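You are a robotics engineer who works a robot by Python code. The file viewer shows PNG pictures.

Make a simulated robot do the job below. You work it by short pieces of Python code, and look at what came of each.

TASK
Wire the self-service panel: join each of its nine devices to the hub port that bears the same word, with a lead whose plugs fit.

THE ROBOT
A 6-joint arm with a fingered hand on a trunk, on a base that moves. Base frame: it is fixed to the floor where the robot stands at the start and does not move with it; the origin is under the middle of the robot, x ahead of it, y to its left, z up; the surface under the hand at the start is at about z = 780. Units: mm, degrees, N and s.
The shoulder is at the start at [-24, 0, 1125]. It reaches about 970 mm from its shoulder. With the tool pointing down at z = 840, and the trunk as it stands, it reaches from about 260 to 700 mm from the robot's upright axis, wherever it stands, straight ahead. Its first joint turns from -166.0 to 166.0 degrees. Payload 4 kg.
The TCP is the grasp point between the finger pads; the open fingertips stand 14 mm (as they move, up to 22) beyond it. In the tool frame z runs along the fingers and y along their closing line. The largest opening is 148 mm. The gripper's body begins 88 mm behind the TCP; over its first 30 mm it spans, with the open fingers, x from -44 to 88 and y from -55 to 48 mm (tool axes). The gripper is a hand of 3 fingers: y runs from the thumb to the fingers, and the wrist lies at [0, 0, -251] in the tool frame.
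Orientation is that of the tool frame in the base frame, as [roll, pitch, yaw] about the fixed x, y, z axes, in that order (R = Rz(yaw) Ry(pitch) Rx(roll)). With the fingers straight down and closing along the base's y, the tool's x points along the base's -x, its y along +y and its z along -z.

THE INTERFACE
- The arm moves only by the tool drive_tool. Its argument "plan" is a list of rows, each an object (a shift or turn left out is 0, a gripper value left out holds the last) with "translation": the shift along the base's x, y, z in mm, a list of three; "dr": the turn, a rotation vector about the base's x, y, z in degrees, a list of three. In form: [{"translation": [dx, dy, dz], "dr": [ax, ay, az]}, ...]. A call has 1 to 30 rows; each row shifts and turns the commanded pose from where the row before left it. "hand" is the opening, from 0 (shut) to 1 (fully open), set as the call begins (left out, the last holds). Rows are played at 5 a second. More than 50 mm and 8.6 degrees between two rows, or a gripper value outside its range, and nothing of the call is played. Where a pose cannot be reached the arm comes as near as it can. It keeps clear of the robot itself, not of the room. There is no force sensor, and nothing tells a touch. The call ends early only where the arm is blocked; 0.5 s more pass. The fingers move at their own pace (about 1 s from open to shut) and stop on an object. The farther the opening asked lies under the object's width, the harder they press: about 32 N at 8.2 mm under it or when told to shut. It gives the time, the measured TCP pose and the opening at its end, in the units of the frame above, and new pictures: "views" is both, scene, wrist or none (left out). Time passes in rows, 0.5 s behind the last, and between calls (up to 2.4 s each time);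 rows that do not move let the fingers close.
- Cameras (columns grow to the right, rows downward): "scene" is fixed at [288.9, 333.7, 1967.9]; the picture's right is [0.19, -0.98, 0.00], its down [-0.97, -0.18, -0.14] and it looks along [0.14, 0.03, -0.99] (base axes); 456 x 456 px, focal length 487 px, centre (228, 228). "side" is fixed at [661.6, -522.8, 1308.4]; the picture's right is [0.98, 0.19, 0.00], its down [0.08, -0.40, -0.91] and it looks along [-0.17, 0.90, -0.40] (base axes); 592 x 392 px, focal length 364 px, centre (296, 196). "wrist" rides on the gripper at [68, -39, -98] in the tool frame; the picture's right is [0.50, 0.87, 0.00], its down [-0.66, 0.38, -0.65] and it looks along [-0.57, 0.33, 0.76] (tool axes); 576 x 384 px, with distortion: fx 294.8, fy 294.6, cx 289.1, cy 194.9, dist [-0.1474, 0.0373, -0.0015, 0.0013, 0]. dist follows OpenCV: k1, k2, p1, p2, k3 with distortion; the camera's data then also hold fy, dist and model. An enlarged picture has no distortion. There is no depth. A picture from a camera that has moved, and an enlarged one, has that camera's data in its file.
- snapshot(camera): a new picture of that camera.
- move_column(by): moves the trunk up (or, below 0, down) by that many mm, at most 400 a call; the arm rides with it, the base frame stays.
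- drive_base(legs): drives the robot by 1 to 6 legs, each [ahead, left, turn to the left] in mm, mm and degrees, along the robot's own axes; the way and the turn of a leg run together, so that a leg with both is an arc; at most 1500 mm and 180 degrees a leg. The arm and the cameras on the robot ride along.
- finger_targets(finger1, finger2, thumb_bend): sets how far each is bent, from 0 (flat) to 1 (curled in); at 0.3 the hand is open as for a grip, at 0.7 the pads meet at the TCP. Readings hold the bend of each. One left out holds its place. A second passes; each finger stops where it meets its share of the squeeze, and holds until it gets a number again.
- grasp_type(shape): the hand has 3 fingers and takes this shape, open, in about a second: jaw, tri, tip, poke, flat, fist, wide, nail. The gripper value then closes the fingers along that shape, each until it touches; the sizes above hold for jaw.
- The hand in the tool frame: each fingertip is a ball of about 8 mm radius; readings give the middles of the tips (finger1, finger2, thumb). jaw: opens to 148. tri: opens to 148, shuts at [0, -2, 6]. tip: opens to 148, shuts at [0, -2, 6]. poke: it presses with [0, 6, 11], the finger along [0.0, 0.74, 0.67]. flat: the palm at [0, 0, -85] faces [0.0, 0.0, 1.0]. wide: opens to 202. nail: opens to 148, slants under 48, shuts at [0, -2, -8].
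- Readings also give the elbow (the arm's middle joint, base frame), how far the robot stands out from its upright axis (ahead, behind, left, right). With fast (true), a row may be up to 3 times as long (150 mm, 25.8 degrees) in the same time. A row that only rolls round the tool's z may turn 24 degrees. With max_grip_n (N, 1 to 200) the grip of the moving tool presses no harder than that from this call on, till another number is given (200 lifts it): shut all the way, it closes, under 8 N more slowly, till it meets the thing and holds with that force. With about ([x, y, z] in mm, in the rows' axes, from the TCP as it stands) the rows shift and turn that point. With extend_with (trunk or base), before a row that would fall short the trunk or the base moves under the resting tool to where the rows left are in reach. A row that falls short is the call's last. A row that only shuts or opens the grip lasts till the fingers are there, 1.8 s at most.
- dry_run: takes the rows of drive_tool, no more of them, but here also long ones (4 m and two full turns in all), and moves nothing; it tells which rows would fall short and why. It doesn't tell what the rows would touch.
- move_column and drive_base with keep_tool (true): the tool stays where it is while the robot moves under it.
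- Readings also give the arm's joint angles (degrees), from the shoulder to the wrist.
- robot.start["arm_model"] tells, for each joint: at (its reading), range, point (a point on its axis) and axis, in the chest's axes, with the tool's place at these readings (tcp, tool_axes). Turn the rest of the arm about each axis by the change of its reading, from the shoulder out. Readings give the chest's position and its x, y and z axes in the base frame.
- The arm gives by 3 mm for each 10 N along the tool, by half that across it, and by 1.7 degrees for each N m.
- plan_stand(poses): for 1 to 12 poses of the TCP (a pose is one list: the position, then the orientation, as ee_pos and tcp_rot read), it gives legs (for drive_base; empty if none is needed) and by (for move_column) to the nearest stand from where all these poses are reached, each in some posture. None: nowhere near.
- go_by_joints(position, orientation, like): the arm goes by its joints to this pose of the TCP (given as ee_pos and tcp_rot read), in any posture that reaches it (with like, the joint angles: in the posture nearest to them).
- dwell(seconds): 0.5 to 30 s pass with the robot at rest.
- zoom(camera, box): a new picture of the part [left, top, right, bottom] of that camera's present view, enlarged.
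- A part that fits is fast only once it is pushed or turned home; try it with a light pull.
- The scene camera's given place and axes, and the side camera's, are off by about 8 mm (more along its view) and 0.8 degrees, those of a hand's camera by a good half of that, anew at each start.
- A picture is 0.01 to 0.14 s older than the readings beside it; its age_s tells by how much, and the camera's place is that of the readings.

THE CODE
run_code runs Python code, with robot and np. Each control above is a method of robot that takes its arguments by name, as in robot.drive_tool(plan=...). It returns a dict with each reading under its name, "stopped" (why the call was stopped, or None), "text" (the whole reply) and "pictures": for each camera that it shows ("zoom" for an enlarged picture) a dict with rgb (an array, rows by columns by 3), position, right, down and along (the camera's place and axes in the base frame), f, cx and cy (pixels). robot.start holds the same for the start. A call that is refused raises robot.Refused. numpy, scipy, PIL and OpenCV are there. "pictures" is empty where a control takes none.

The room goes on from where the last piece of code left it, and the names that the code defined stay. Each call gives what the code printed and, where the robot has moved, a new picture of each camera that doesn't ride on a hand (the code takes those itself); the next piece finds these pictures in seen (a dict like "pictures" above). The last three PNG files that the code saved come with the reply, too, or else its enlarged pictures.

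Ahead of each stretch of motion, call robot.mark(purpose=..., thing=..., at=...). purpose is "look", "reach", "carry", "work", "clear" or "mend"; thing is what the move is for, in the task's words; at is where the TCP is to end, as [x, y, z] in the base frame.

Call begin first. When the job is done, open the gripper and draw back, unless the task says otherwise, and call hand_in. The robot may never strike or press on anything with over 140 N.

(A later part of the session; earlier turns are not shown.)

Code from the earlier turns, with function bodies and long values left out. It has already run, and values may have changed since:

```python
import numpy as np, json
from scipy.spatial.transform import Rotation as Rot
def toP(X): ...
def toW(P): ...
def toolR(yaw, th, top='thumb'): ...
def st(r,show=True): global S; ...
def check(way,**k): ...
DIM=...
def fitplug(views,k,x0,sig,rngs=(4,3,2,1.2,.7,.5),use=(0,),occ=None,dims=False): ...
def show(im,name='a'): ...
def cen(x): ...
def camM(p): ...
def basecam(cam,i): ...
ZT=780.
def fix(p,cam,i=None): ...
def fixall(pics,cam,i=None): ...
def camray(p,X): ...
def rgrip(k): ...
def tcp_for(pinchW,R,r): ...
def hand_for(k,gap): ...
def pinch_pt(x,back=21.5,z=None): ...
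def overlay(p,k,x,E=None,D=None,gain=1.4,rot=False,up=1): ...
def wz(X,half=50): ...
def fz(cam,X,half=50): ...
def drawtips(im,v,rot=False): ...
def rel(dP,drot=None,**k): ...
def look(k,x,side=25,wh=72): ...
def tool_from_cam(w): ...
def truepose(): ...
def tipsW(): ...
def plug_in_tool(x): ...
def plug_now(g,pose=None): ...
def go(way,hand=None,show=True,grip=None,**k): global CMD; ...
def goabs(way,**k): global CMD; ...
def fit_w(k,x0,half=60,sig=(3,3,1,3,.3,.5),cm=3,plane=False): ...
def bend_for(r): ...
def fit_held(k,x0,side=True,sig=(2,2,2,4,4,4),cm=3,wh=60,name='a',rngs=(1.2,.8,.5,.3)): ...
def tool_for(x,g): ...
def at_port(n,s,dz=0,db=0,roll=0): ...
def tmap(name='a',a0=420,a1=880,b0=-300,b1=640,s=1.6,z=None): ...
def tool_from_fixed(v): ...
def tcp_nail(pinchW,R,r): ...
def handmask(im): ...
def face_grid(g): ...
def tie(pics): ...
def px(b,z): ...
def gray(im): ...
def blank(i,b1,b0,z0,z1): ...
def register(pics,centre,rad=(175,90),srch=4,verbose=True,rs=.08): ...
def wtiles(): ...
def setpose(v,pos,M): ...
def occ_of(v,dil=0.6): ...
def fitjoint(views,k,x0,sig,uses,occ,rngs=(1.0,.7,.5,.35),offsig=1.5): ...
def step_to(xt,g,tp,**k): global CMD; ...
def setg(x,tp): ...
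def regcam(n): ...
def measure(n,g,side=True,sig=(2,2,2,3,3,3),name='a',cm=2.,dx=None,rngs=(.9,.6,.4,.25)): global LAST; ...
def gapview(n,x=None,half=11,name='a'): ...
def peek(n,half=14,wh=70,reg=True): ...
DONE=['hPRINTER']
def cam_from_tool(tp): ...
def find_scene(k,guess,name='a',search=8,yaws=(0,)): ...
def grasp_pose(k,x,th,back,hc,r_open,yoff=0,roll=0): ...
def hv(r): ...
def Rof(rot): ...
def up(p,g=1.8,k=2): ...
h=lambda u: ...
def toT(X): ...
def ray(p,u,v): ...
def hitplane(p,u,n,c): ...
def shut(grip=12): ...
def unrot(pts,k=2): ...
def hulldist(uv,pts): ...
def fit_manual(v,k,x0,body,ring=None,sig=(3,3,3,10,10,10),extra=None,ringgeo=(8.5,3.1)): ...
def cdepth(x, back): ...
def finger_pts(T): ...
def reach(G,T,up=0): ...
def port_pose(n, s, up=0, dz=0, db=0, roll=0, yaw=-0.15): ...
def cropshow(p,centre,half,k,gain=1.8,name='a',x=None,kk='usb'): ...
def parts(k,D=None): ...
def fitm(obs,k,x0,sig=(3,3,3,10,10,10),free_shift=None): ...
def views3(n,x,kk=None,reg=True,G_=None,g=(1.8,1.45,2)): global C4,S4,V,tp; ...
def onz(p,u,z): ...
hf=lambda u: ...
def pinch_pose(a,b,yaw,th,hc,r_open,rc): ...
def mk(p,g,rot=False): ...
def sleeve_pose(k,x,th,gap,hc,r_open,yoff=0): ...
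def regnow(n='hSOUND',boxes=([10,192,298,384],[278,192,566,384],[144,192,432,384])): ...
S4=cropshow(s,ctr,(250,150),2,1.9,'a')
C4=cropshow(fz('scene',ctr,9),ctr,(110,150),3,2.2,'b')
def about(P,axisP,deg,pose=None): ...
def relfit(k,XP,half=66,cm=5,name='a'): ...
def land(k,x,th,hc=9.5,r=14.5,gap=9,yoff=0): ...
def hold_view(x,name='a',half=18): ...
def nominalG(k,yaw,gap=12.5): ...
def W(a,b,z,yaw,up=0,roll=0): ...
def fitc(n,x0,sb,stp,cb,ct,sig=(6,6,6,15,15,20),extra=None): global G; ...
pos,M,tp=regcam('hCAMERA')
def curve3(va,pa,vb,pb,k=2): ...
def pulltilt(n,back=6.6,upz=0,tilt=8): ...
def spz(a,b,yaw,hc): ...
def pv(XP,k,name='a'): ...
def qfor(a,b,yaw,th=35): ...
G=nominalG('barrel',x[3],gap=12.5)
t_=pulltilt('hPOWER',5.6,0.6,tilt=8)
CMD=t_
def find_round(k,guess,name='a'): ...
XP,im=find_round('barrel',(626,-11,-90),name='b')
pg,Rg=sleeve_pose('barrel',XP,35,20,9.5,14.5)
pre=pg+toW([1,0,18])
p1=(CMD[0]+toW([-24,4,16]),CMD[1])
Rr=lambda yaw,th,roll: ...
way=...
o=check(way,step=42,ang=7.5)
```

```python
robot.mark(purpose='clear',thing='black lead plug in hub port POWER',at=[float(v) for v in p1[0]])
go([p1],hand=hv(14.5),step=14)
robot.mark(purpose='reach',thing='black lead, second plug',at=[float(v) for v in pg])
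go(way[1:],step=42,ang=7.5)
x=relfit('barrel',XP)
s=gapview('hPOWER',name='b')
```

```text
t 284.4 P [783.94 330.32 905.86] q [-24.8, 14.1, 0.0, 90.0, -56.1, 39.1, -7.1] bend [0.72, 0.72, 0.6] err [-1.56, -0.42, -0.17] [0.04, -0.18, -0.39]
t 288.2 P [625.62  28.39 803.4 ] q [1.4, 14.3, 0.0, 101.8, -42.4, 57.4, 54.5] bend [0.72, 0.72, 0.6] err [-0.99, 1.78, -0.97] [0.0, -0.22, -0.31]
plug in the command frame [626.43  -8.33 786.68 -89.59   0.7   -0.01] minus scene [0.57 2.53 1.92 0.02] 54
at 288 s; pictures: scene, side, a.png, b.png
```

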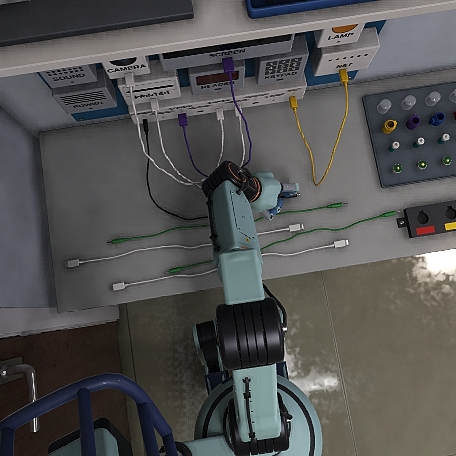

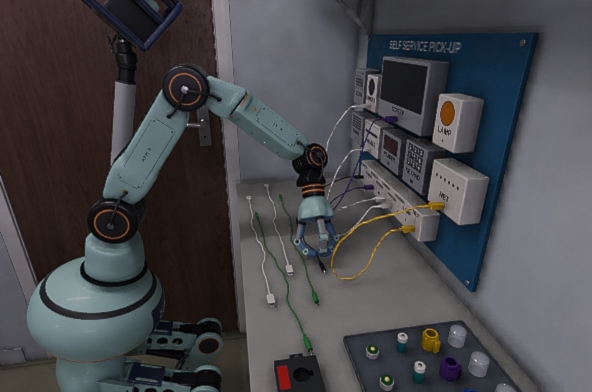

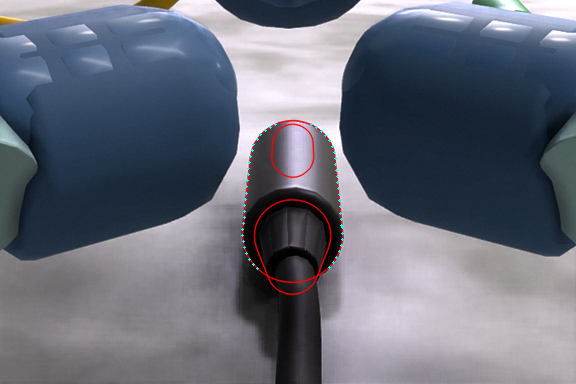

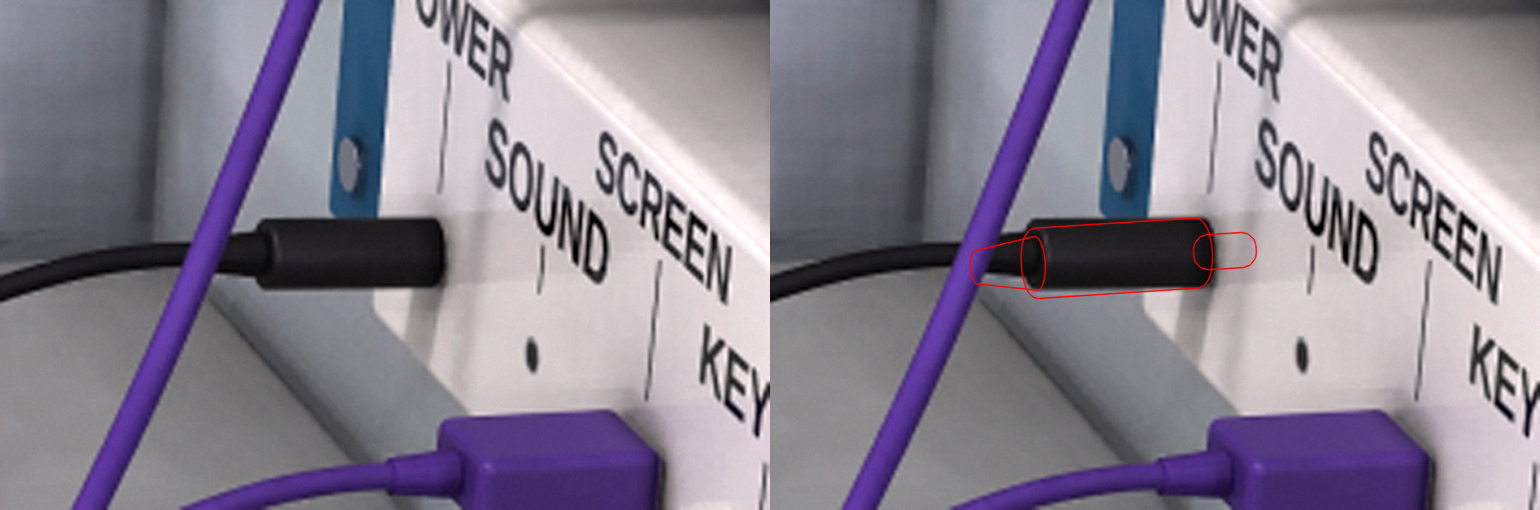

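```python
w=land('barrel',x,35,hc=9.2,gap=10.0,yoff=0)
w=[(p+toW([1.2,0,0]),R) for p,R in w]
go(w,step=6,ang=3.5)
shut(12)
pv(XP,'barrel')
```

```text
t 289.6 P [625.86  20.   787.41] q [2.3, 15.9, 0.0, 102.5, -43.7, 55.1, 55.7] bend [0.72, 0.72, 0.6] err [-1.58, 0.86, 0.64] [-0.05, -0.2, -0.23]
t 290.6 tips [[8.9, 5.7, -7.4], [-5.1, 3.1, -10.1], [-0.8, -9.7, -8.2]] [0.73, 0.76, 0.63] None
f2-f1 14.5 f2-th 13.6 f1-th 18.2 [-1.92  1.22  0.77]
at 291 s; pictures: scene, side, a.png
```

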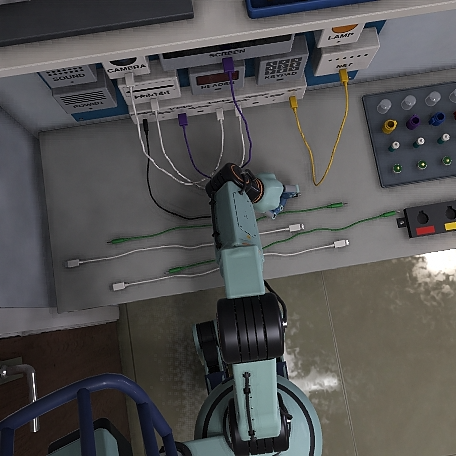

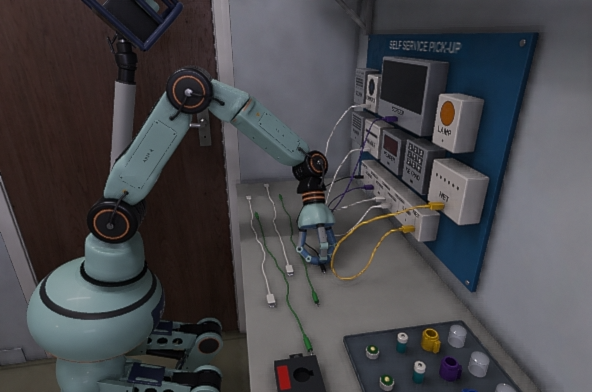

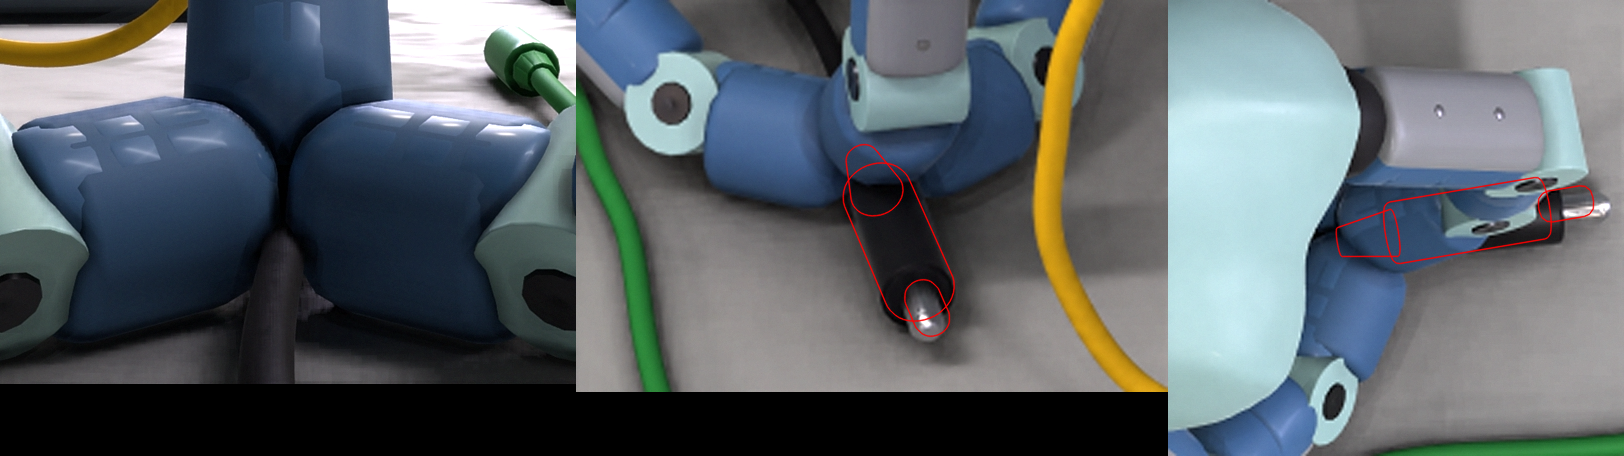

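```python
G=nominalG('barrel',x[3],gap=12.0)
robot.mark(purpose='carry',thing='black lead, second plug to device POWER',at=[float(v) for v in tool_for(port_pose('POWER',15),G)[0]])
rel([0,3,22],step=9)
hold_view(plug_now(G,CMD));T=np.array(S['fingertips']);print(T.tolist())
way=[W(612,10,900,-78),W(618,100,985,-48),W(640,280,1005,-15,0,-3),W(745,408,997,-2,0,-7),tool_for(port_pose('POWER',15,0,roll=-8),G)]
o=check(way,step=32,ang=6);np.set_printoptions(precision=1);print(o[::2]);np.set_printoptions(precision=2)
```

```text
t 291.7 P [627.56  24.03 807.16] q [1.9, 14.0, 0.0, 101.4, -42.3, 57.4, 53.6] bend [0.73, 0.76, 0.63] err [0.12, 1.89, -1.61] [0.02, -0.19, -0.19]
[[8.9, 5.7, -7.4], [-5.1, 3.1, -10.1], [-0.8, -9.7, -8.2]]
[[   1.9   11.2  102.2  -41.9   57.8   50.2    0.   622.8   24.4  828.   616.4  168.2 1033.6]
 [   0.7    2.4  104.5  -40.7   59.3   40.6    0.   608.5   36.9  889.4  583.1  178.6 1095. ]
 [  -1.4   -5.1  106.8  -39.8   58.3   29.9    0.   599.5   57.2  934.   547.8  191.6 1139.6]
 [  -5.4  -10.7  107.5  -38.4   57.8   19.7    0.   597.5   92.   970.2  519.1  212.8 1175.8]
 [ -10.6  -14.3  108.6  -37.7   56.6   11.8    0.   596.9  134.1  988.9  495.8  236.9 1194.3]
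 [ -19.   -15.8  108.9  -38.9   56.9    7.4    0.   595.9  191.7  999.   477.4  275.1 1204. ]
 [ -27.5  -14.4  107.1  -39.9   57.1    3.     0.   601.4  256.5 1005.1  470.1  317.2 1210.1]
 [ -32.8   -9.3  102.   -40.4   56.9   -1.1    0.   622.5  313.9 1005.5  484.7  358.4 1210.5]
 [ -35.5   -0.5   92.1  -40.6   57.8   -4.8    0.   663.8  367.2 1002.   523.2  404.8 1206.4]
 [ -35.6    8.5   80.4  -38.7   58.5  -12.4    0.   711.8  407.8  998.1  568.8  438.2 1202.2]
 [ -33.2   18.7   64.6  -35.4   61.1  -20.5    0.   771.5  424.9  995.7  627.8  454.1 1199.4]]
at 292 s; pictures: scene, side, a.png
```

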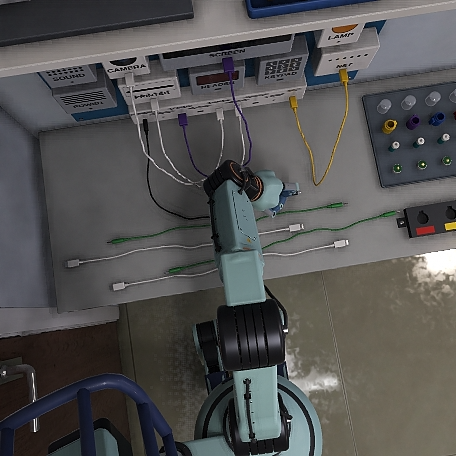

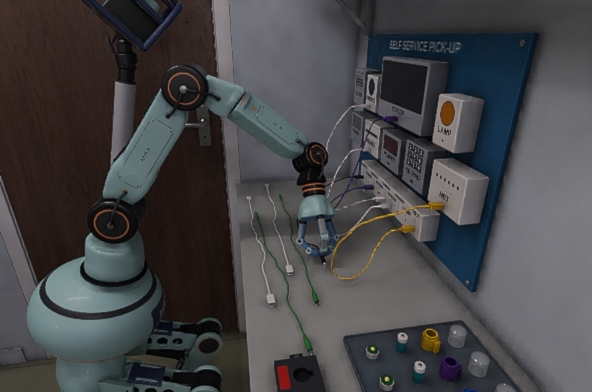

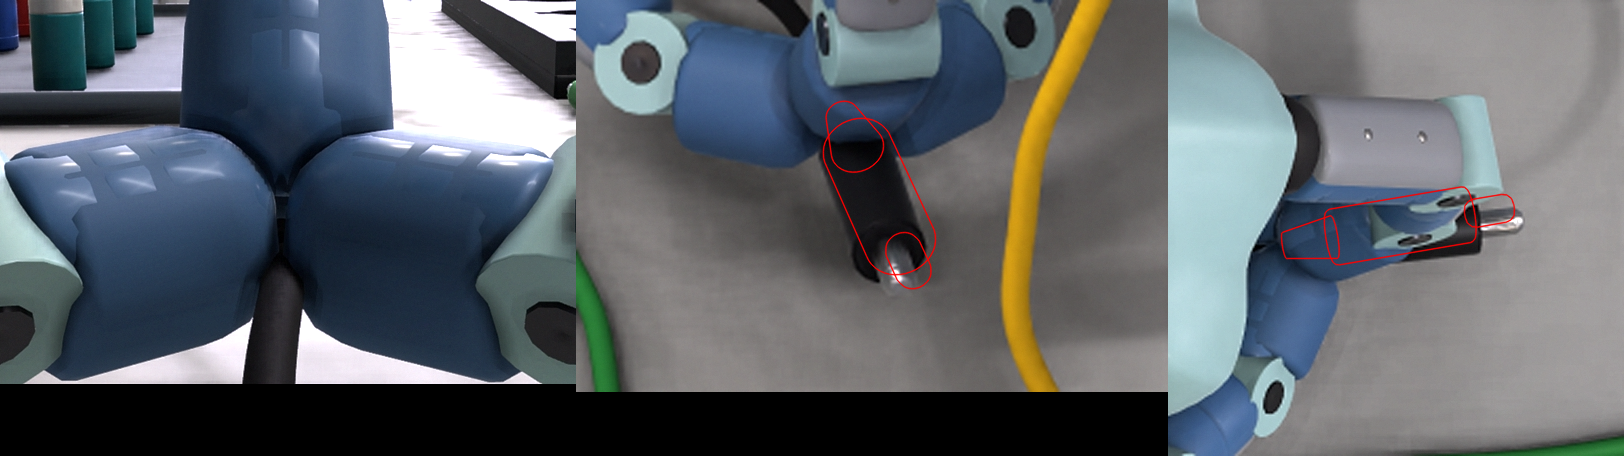

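```python
way[2]=W(632,295,1005,-14,0,-3)
go(way,step=32,ang=6)
x=views3('POWER',None,G_=G,g=(2.3,2.4,2));print(S['fingertips'])
```

```text
t 296.5 P [783.32 427.47 995.74] q [-32.9, 21.0, 0.0, 60.8, -35.1, 62.2, -21.8] bend [0.73, 0.75, 0.63] err [-1.94, 1.48, 0.44] [-0.12, -0.23, -0.45]
register 103 shift [0.96, -1.54, 0.27] rot [0.07, 0.09, 0.06] res 0.046 out 2
assumed [815.29 425.73 995.02  -0.54   0.19  -8.04] tip-port [-16.09  -0.1    0.74]
[[7.7, 6.3, -7.1], [-4.9, 2.8, -8.4], [-0.1, -8.6, -6.6]]
at 297 s; pictures: scene, side, b.png, a.png
```

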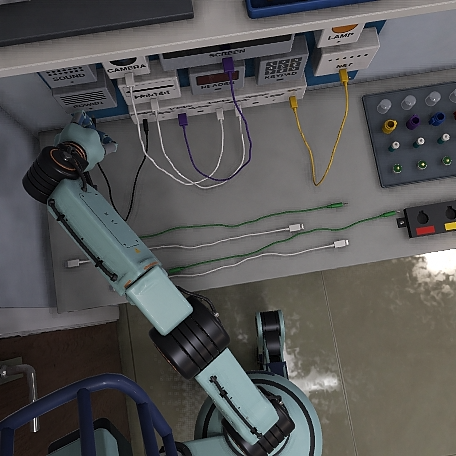

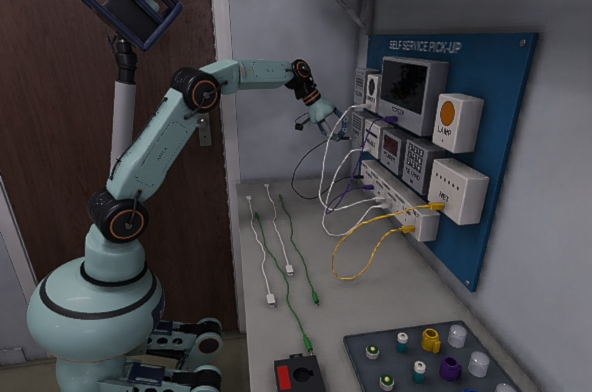

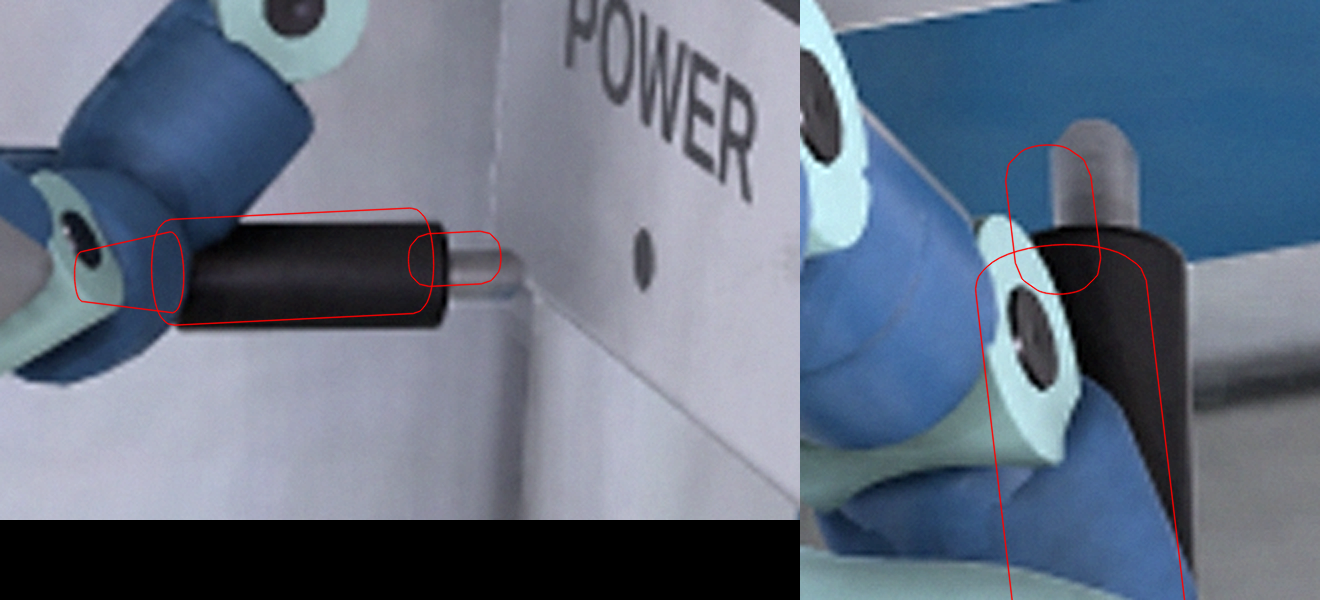

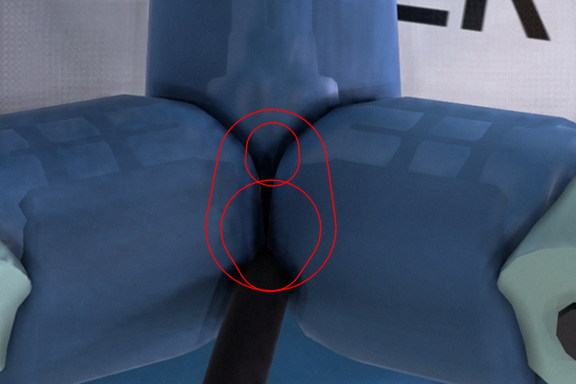

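```python
x=fitc('POWER',x+[1.3,-2.5,-.5,-4,-1,0],[(255,222),(330,222),(420,223),(447,275),(420,329),(320,329),(200,328)],
 [(460,250),(495,250),(460,301),(495,301)],
 [(1186,280),(1189,360),(1192,460),(1195,550),(1070,229),(1160,235)],[(1051,165),(1054,215),(1138,165),(1141,215),(1095,119)],sig=(6,6,6,15,15,.01))
im=np.zeros((600,1320,3),np.uint8);im[:520,:800]=overlay(S4,'barrel',x,gain=2.2);im[:,800:]=overlay(C4,'barrel',x,gain=2.2);show(im,'b')
```

```text
fit [816.56 423.19 993.98  -4.55  -1.52  -8.04  -0.12   0.04   0.01  -0.13] sd [0.33 0.34 0.36 0.53 0.5  0.01] 
 res [0.2, 0.3, -0.1, -0.3, 0.3, 0.3, -0.1, -0.3, -0.3, -0.3, -0.3, 0.2, 0.2, -0.1, -0.2, -1.4, 0.5, 0.5, 0.2, -0.1, 0.2, 1.6]
tips [[-40.2, 9.1, 4.6], [-33.1, 0.2, 11.2], [-39.4, -7.7, 3.8]] theta_eff 37.2 knuckles [-18.7 -17.6]
tip end - port [-14.85  -3.23  -0.56]
at 297 s; pictures: b.png
```

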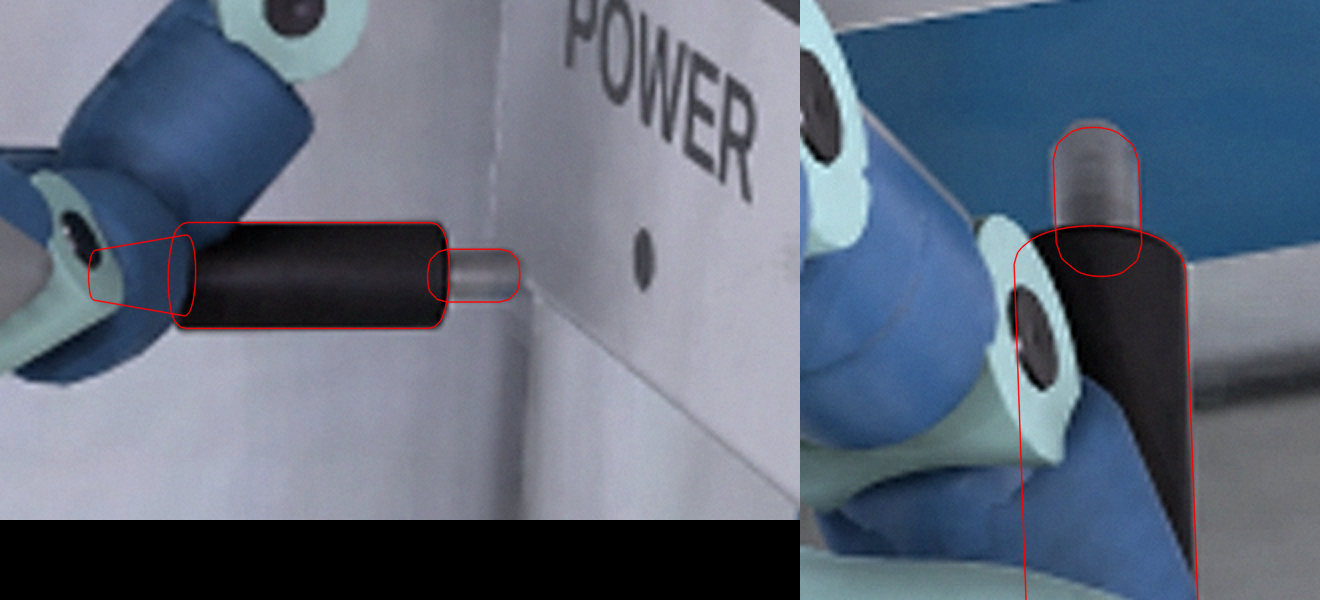

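```python
robot.mark(purpose='work',thing='black lead plug into device POWER',at=[float(v) for v in tool_for(port_pose('POWER',-8.5,roll=-8),G)[0]])
step_to(port_pose('POWER',2.0,0,roll=-8),G,tp,step=4,ang=2.5)
x=views3('POWER',None,G_=G,g=(2.2,2.2,2));print(S['fingertips'])
```

```text
t 298.4 P [796.49 426.76 994.02] q [-31.3, 20.9, 0.0, 61.4, -33.2, 57.8, -26.9] bend [0.73, 0.75, 0.63] err [-0.34, 0.52, -1.35] [0.13, 0.26, 0.15]
register 69 shift [0.78, 0.01, 1.1] rot [0.13, -0.08, 0.03] res 0.045 out 4
assumed [829.76 426.11 993.59  -0.11  -0.37  -7.86] tip-port [-1.62  0.34 -0.77]
[[7.7, 6.3, -7.1], [-4.9, 2.8, -8.4], [-0.1, -8.6, -6.6]]
at 298 s; pictures: scene, side, b.png, a.png
```

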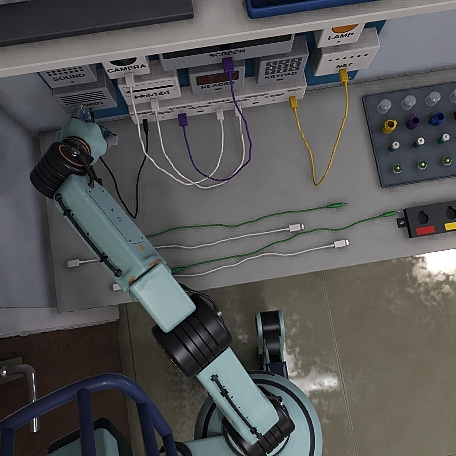

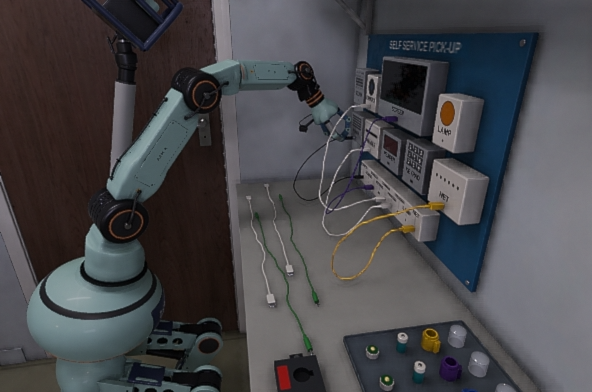

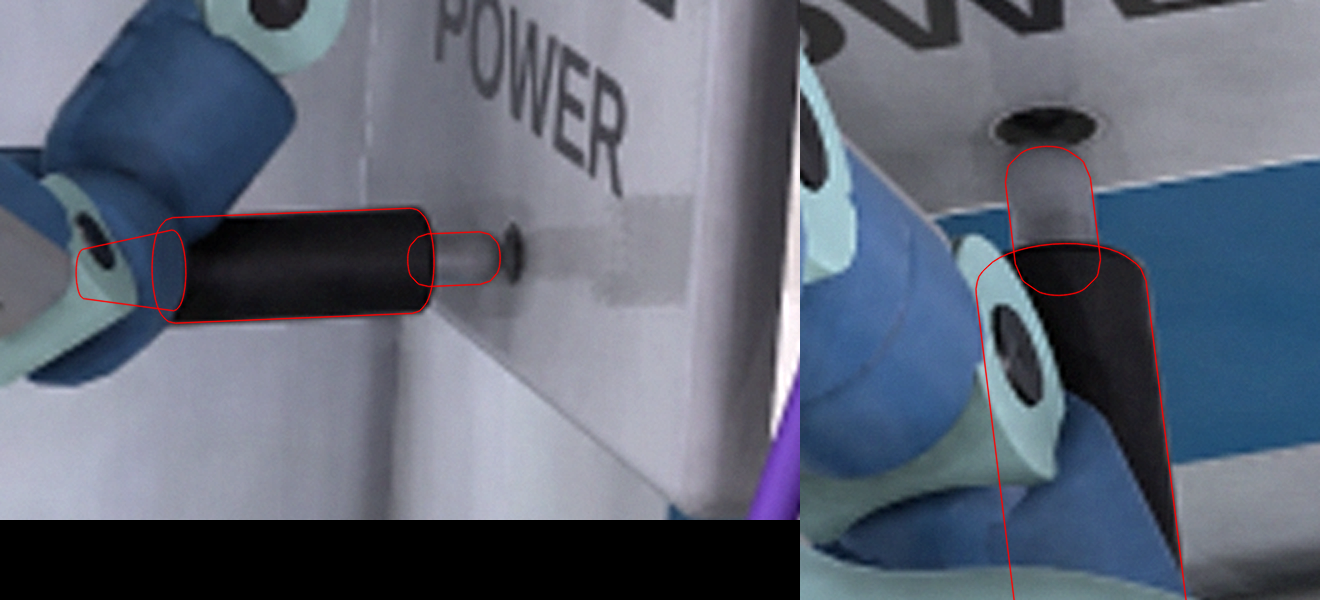

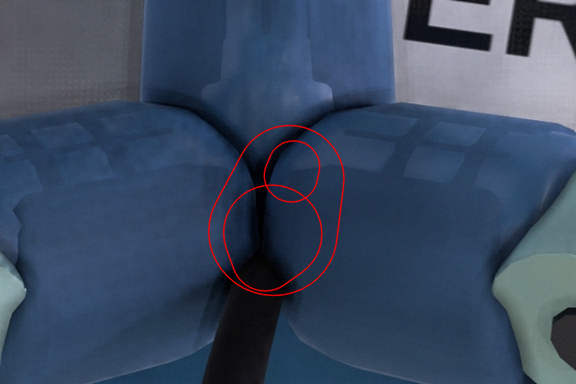

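```python
CMD=tp
go([(CMD[0]+toW([0.9,-0.25,0.6]),CMD[1]),(CMD[0]+toW([5.9,-0.25,0.4]),CMD[1])],step=3)
x=views3('POWER',None,G_=G,g=(2.2,2.2,2));print(S['fingertips'])
```

```text
t 299.4 P [799.72 427.68 994.75] q [-31.1, 21.8, 0.0, 59.6, -32.7, 58.5, -27.7] bend [0.74, 0.76, 0.63] err [-3.39, 1.38, -0.52] [-0.1, -0.09, -0.02]
register 60 shift [1.79, -0.94, 1.84] rot [0.09, -0.01, 0.08] res 0.049 out 4
assumed [834.02 426.22 995.12  -0.16  -0.38  -7.89] tip-port [2.64 0.45 0.76]
[[7.6, 6.6, -7.1], [-4.6, 3.4, -10.3], [-0.1, -8.6, -6.6]]
at 299 s; pictures: scene, side, b.png, a.png
```

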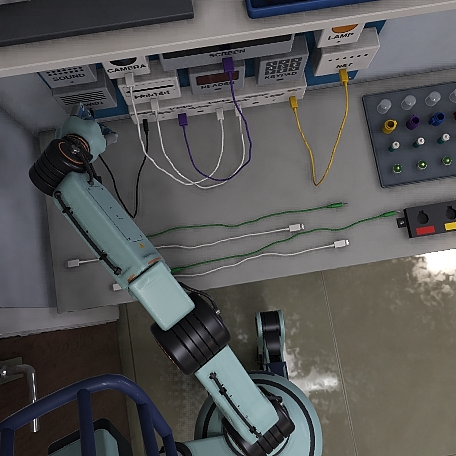

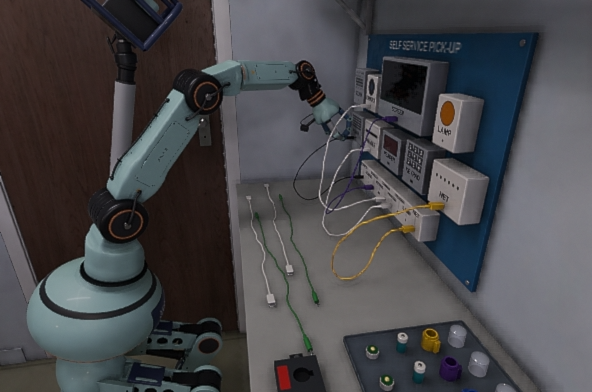

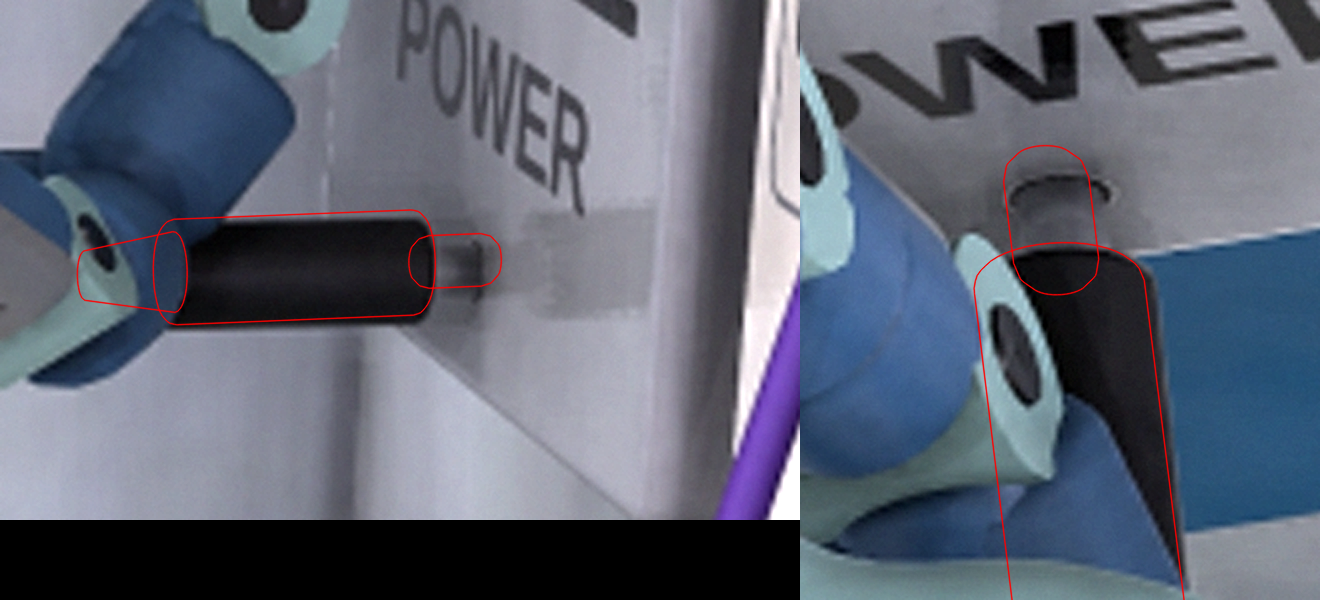

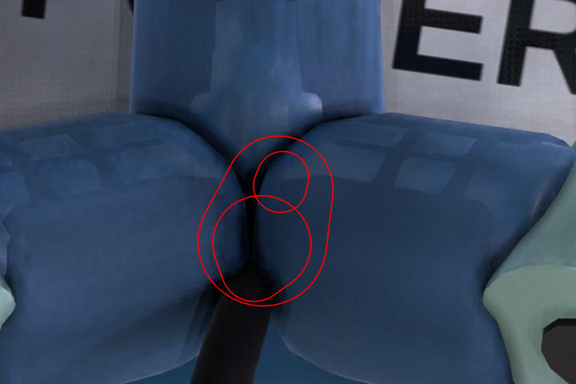

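```python
rel([10.8,-0.7,-1.7],step=3.5)
x=views3('POWER',port_pose('POWER',-8.5),g=(2.2,2.2,2))
print(toP(tp[0]),toP(tp[0]-CMD[0]),plug_now(G,tp),S['fingertips'])
```

```text
t 300.6 P [810.76 427.56 993.97] q [-30.5, 23.5, 0.0, 56.8, -31.9, 59.1, -29.0] bend [0.74, 0.76, 0.63] err [-3.15, 1.96, 0.4] [-0.12, -0.1, 0.03]
register 56 shift [-0.2, -1.09, 1.31] rot [0.04, -0.1, 0.15] res 0.042 out 5
assumed [839.88 425.77 994.31  -0.15   0.     0.  ] tip-port [8.5 0.  0. ]
[810.55 426.24 995.23] [-3.36  0.64  1.66] [843.1  425.74 993.99  -0.21  -0.31  -7.85] [[8.6, 5.1, -6.9], [-4.9, 1.3, -9.8], [-0.2, -10.2, -7.0]]
at 301 s; pictures: scene, side, b.png, a.png
```

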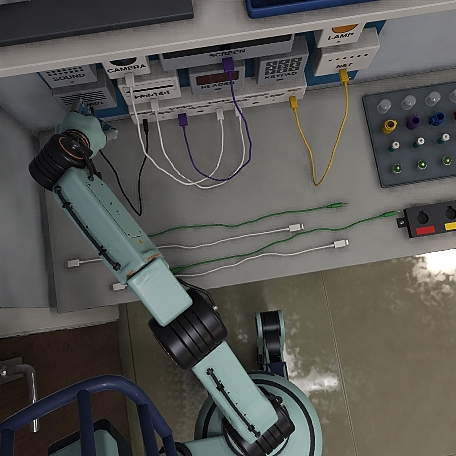

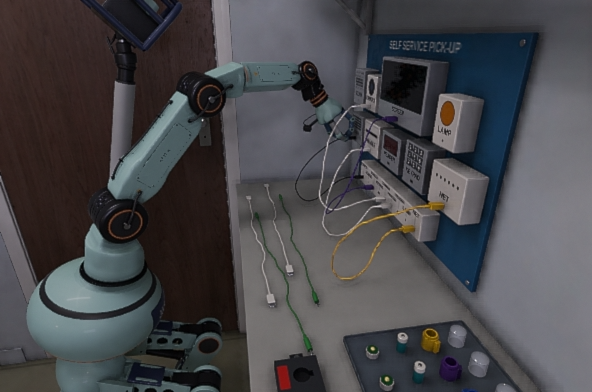

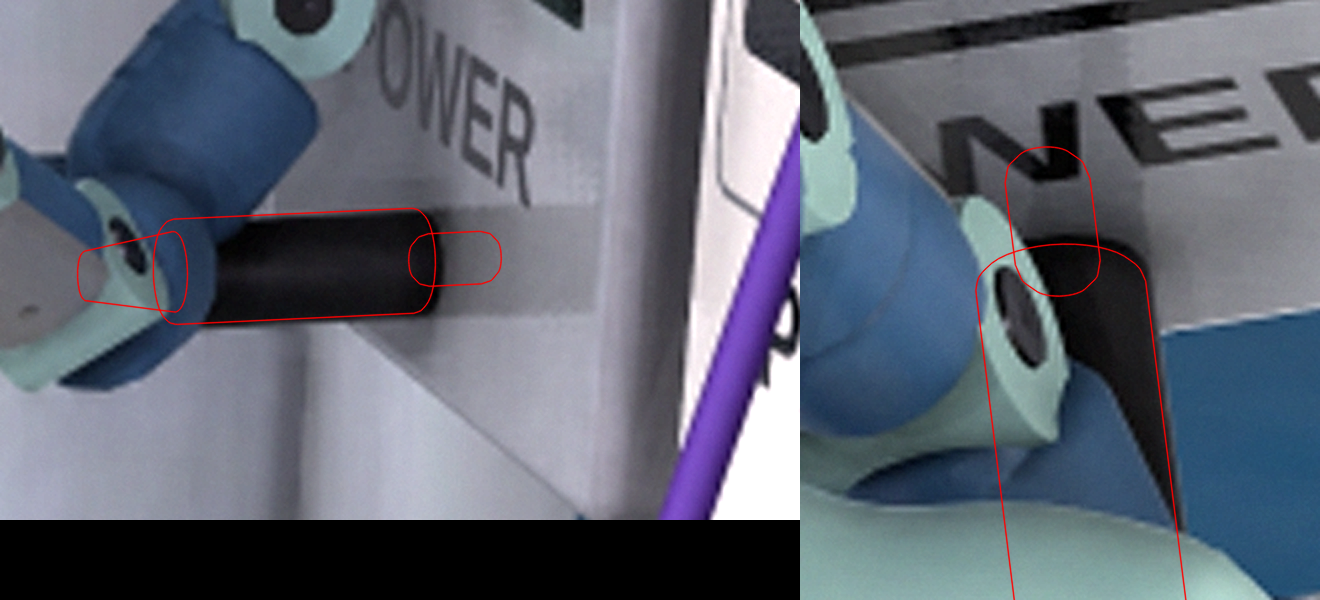

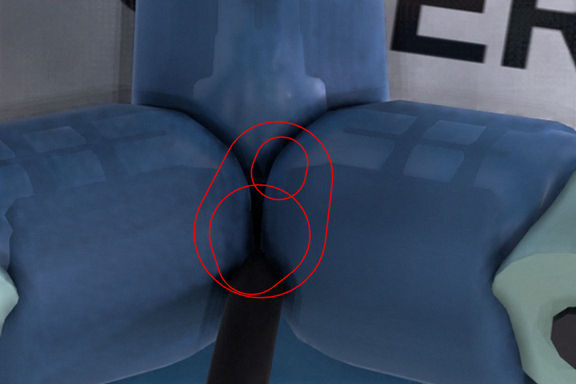

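```python
t_=pulltilt('POWER',5.6,1.4,tilt=7)
print(toP(t_[0]),S['fingertips'])
tmap('a')
```

```text
register 55 shift [1.16, -0.45, 1.3] rot [0.03, -0.11, 0.05] res 0.036 out 3
tcp-cmd [0.81 0.5  0.2 ]
[809.37 426.11 995.85] [[8.6, 5.1, -6.9], [-4.7, 2.7, -8.7], [0.8, -9.1, -6.7]]
at 302 s; pictures: scene, side, b.png, a.png
```

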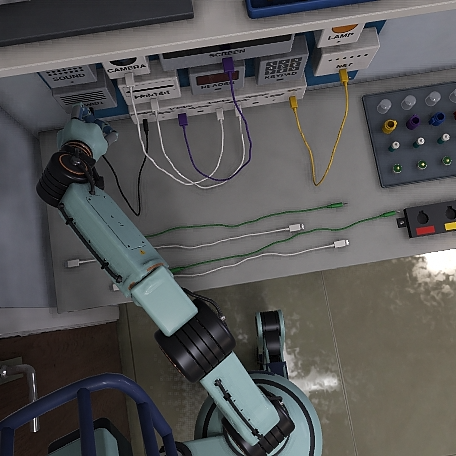

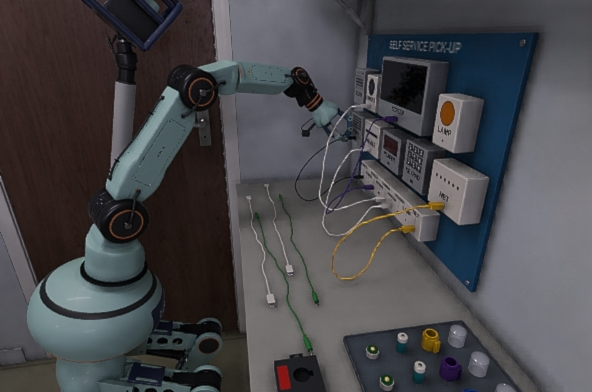

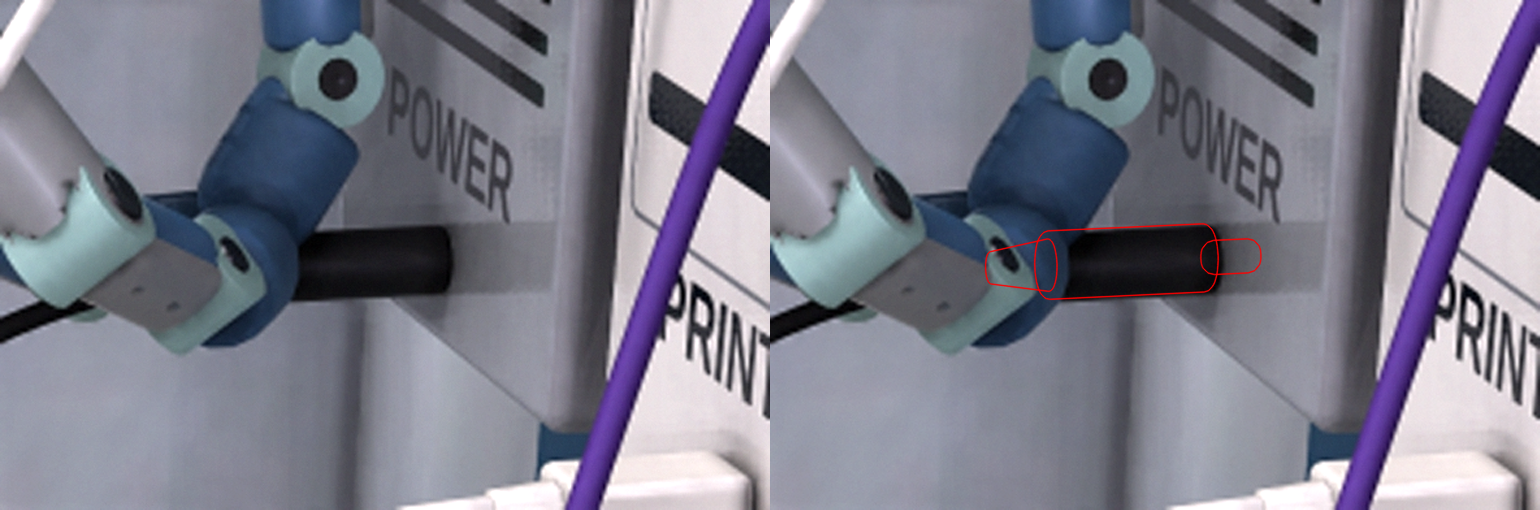

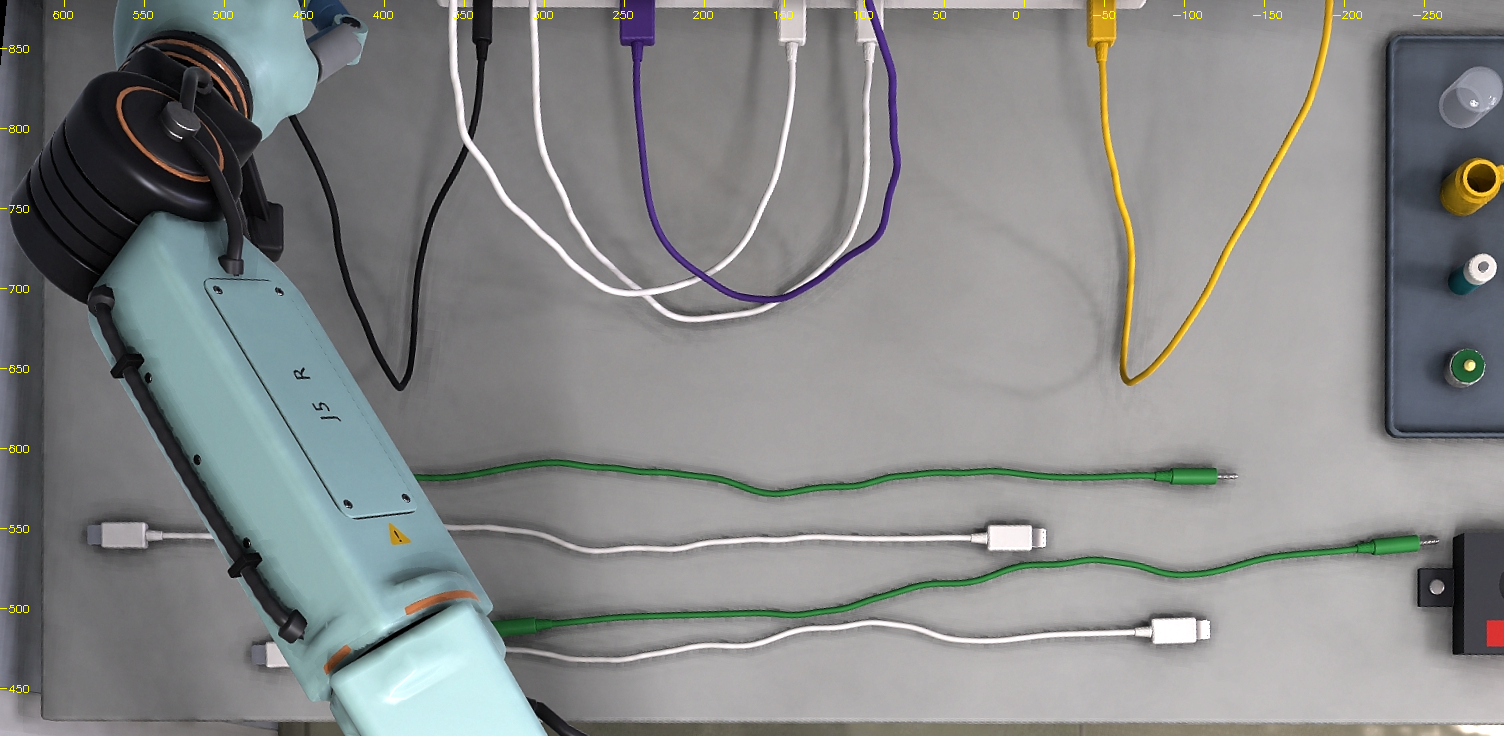

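```python
CMD=t_;DONE.append('POWER')
x0=np.array([583,462,ZT+5,90,0,0.]);v=fz('side',cen(x0),22)
x,EE,D=fitplug([v],'jack',x0,[3,1,.01,2,.01,.01],rngs=(2,1.2,.7,.5));show(overlay(v,'jack',x,EE[0][0],gain=2.2),'a');print(x)
XP=x.copy();KK='jack'
def spz(a,b,yaw,hc,th=35,r=15): return pinch_pose(a,b,yaw,th,hc,r,r)
p1=(CMD[0]+toW([-24,2,16]),CMD[1])
pre=spz(XP[0]+4,497,89,27)
way=[p1,(toW([735,475,1018]),Rr(14,41,-5)),(toW([640,515,940]),Rr(55,36,0)),(pre[0]+toW([6,8,35]),Rr(84,35,0)),pre]
o=check(way+[spz(XP[0],423,89,9.3)],step=42,ang=7.5);np.set_printoptions(precision=1);print(o);np.set_printoptions(precision=2)
```

```text
[582.62 461.46 784.27  89.91   0.    -0.  ]
[[ -32.9   16.    70.5  -42.2   50.8  -17.9    0.   790.7  426.5 1009.8  617.2  445.4 1190.2]
 [ -35.3   12.2   75.   -38.9   48.9  -21.4    0.   759.   451.2 1016.3  589.1  449.  1201.1]
 [ -36.9    9.5   78.4  -33.6   46.5  -27.5    0.   732.   476.3 1017.9  569.2  449.8 1207.1]
 [ -36.7    6.8   82.6  -27.5   43.2  -36.6    0.   710.4  485.9 1013.3  556.3  438.9 1205.8]
 [ -36.     4.9   86.4  -20.    40.   -47.2    0.   691.8  494.  1002.6  548.9  427.8 1198.1]
 [ -34.7    3.8   89.8  -11.1   37.4  -59.6    0.   675.5  500.9  987.6  546.1  417.  1185.6]
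 [ -33.2    3.5   92.6   -1.1   35.8  -73.6    0.   661.   506.8  969.8  547.4  407.  1170.1]
 [ -31.6    3.9   94.7    9.    35.8  -88.1    0.   647.6  512.1  951.   551.7  398.4 1153.2]
 [ -30.2    4.7   96.3   17.6   36.7 -101.7    0.   634.8  516.7  932.5  556.5  392.1 1135.8]
 [ -29.     5.7   98.3   24.5   37.6 -114.6    0.   621.3  519.5  911.2  559.5  386.8 1115.2]
 [ -27.7    7.2  100.2   30.5   38.9 -127.1    0.   608.3  519.9  886.4  564.   381.4 1091. ]
 [ -26.3    9.5  101.6   35.3   40.7 -139.     0.   597.6  518.   858.1  571.2  376.  1063.3]
 [ -24.6   12.8  102.7   39.3   42.  -150.5    0.   590.2  513.4  822.9  580.5  369.8 1028.5]
 [ -22.3   14.2  105.1   42.6   42.1 -158.8    0.   584.6  497.2  796.8  582.1  353.3 1002.4]
 [ -17.2   12.9  108.6   45.1   43.5 -165.7    0.   582.7  456.2  787.3  580.2  312.3  992.9]
 [ -14.4   12.2  109.8   45.7   44.9 -168.6    0.   582.8  433.7  786.3  580.3  289.8  991.9]]
at 302 s; pictures: a.png
```

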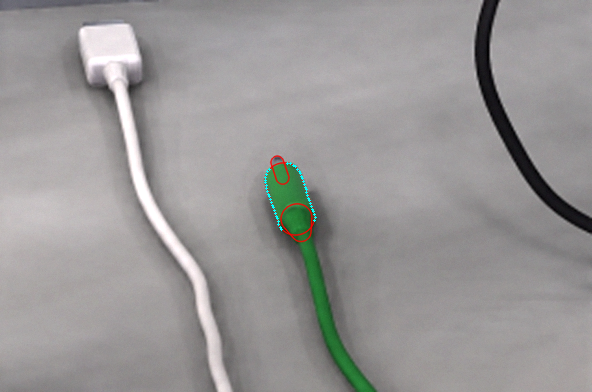

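```python
def spz(a,b,yaw,hc,th=35,r=15.5): return pinch_pose(a,b,yaw,th,hc,r,r)
pre=spz(XP[0]+5,492,89,24)
way=[p1,(toW([735,475,1018]),Rr(14,41,-5)),(toW([640,512,940]),Rr(55,36,0)),(pre[0]+toW([6,6,35]),Rr(84,35,0)),pre]
robot.mark(purpose='clear',thing='black lead plug in device POWER',at=[float(v) for v in p1[0]])
go([p1],hand=hv(15.5),step=14)
robot.mark(purpose='reach',thing='green lead for SOUND, first plug',at=[float(v) for v in spz(XP[0],423,89,9.3)[0]])
go(way[1:],step=42,ang=7.5)
pos,M=cam_from_tool(CMD);vv=setpose(wz(cen(XP),110),pos,M)
x,EE,D=fitplug([vv],'jack',XP,(2,2,1.0,2,1,.01),rngs=(2.5,1.5,1,.7,.5,.3),use=(0,1,2));print(x,x-XP)
show(overlay(vv,'jack',x,EE[0][0],rot=True,gain=2),'a')
s=gapview('POWER',name='b')
```

```text
t 303.0 P [ 783.79  427.77 1011.45] q [-33.6, 15.4, 0.0, 71.1, -42.7, 51.1, -17.3] bend [0.71, 0.71, 0.59] err [-1.59, -0.34, -0.4] [-0.04, -0.0, 0.1]
t 306.0 P [587.83 502.42 800.69] q [-22.7, 14.7, 0.0, 103.5, 42.3, 42.8, -158.0] bend [0.71, 0.71, 0.59] err [0.02, -0.52, -0.47] [0.38, 0.05, 0.15]
[582.14 459.82 786.44  89.78  -0.93   0.  ] [-0.48 -1.64  2.18 -0.13 -0.93  0.  ]
at 306 s; pictures: scene, side, a.png, b.png
```

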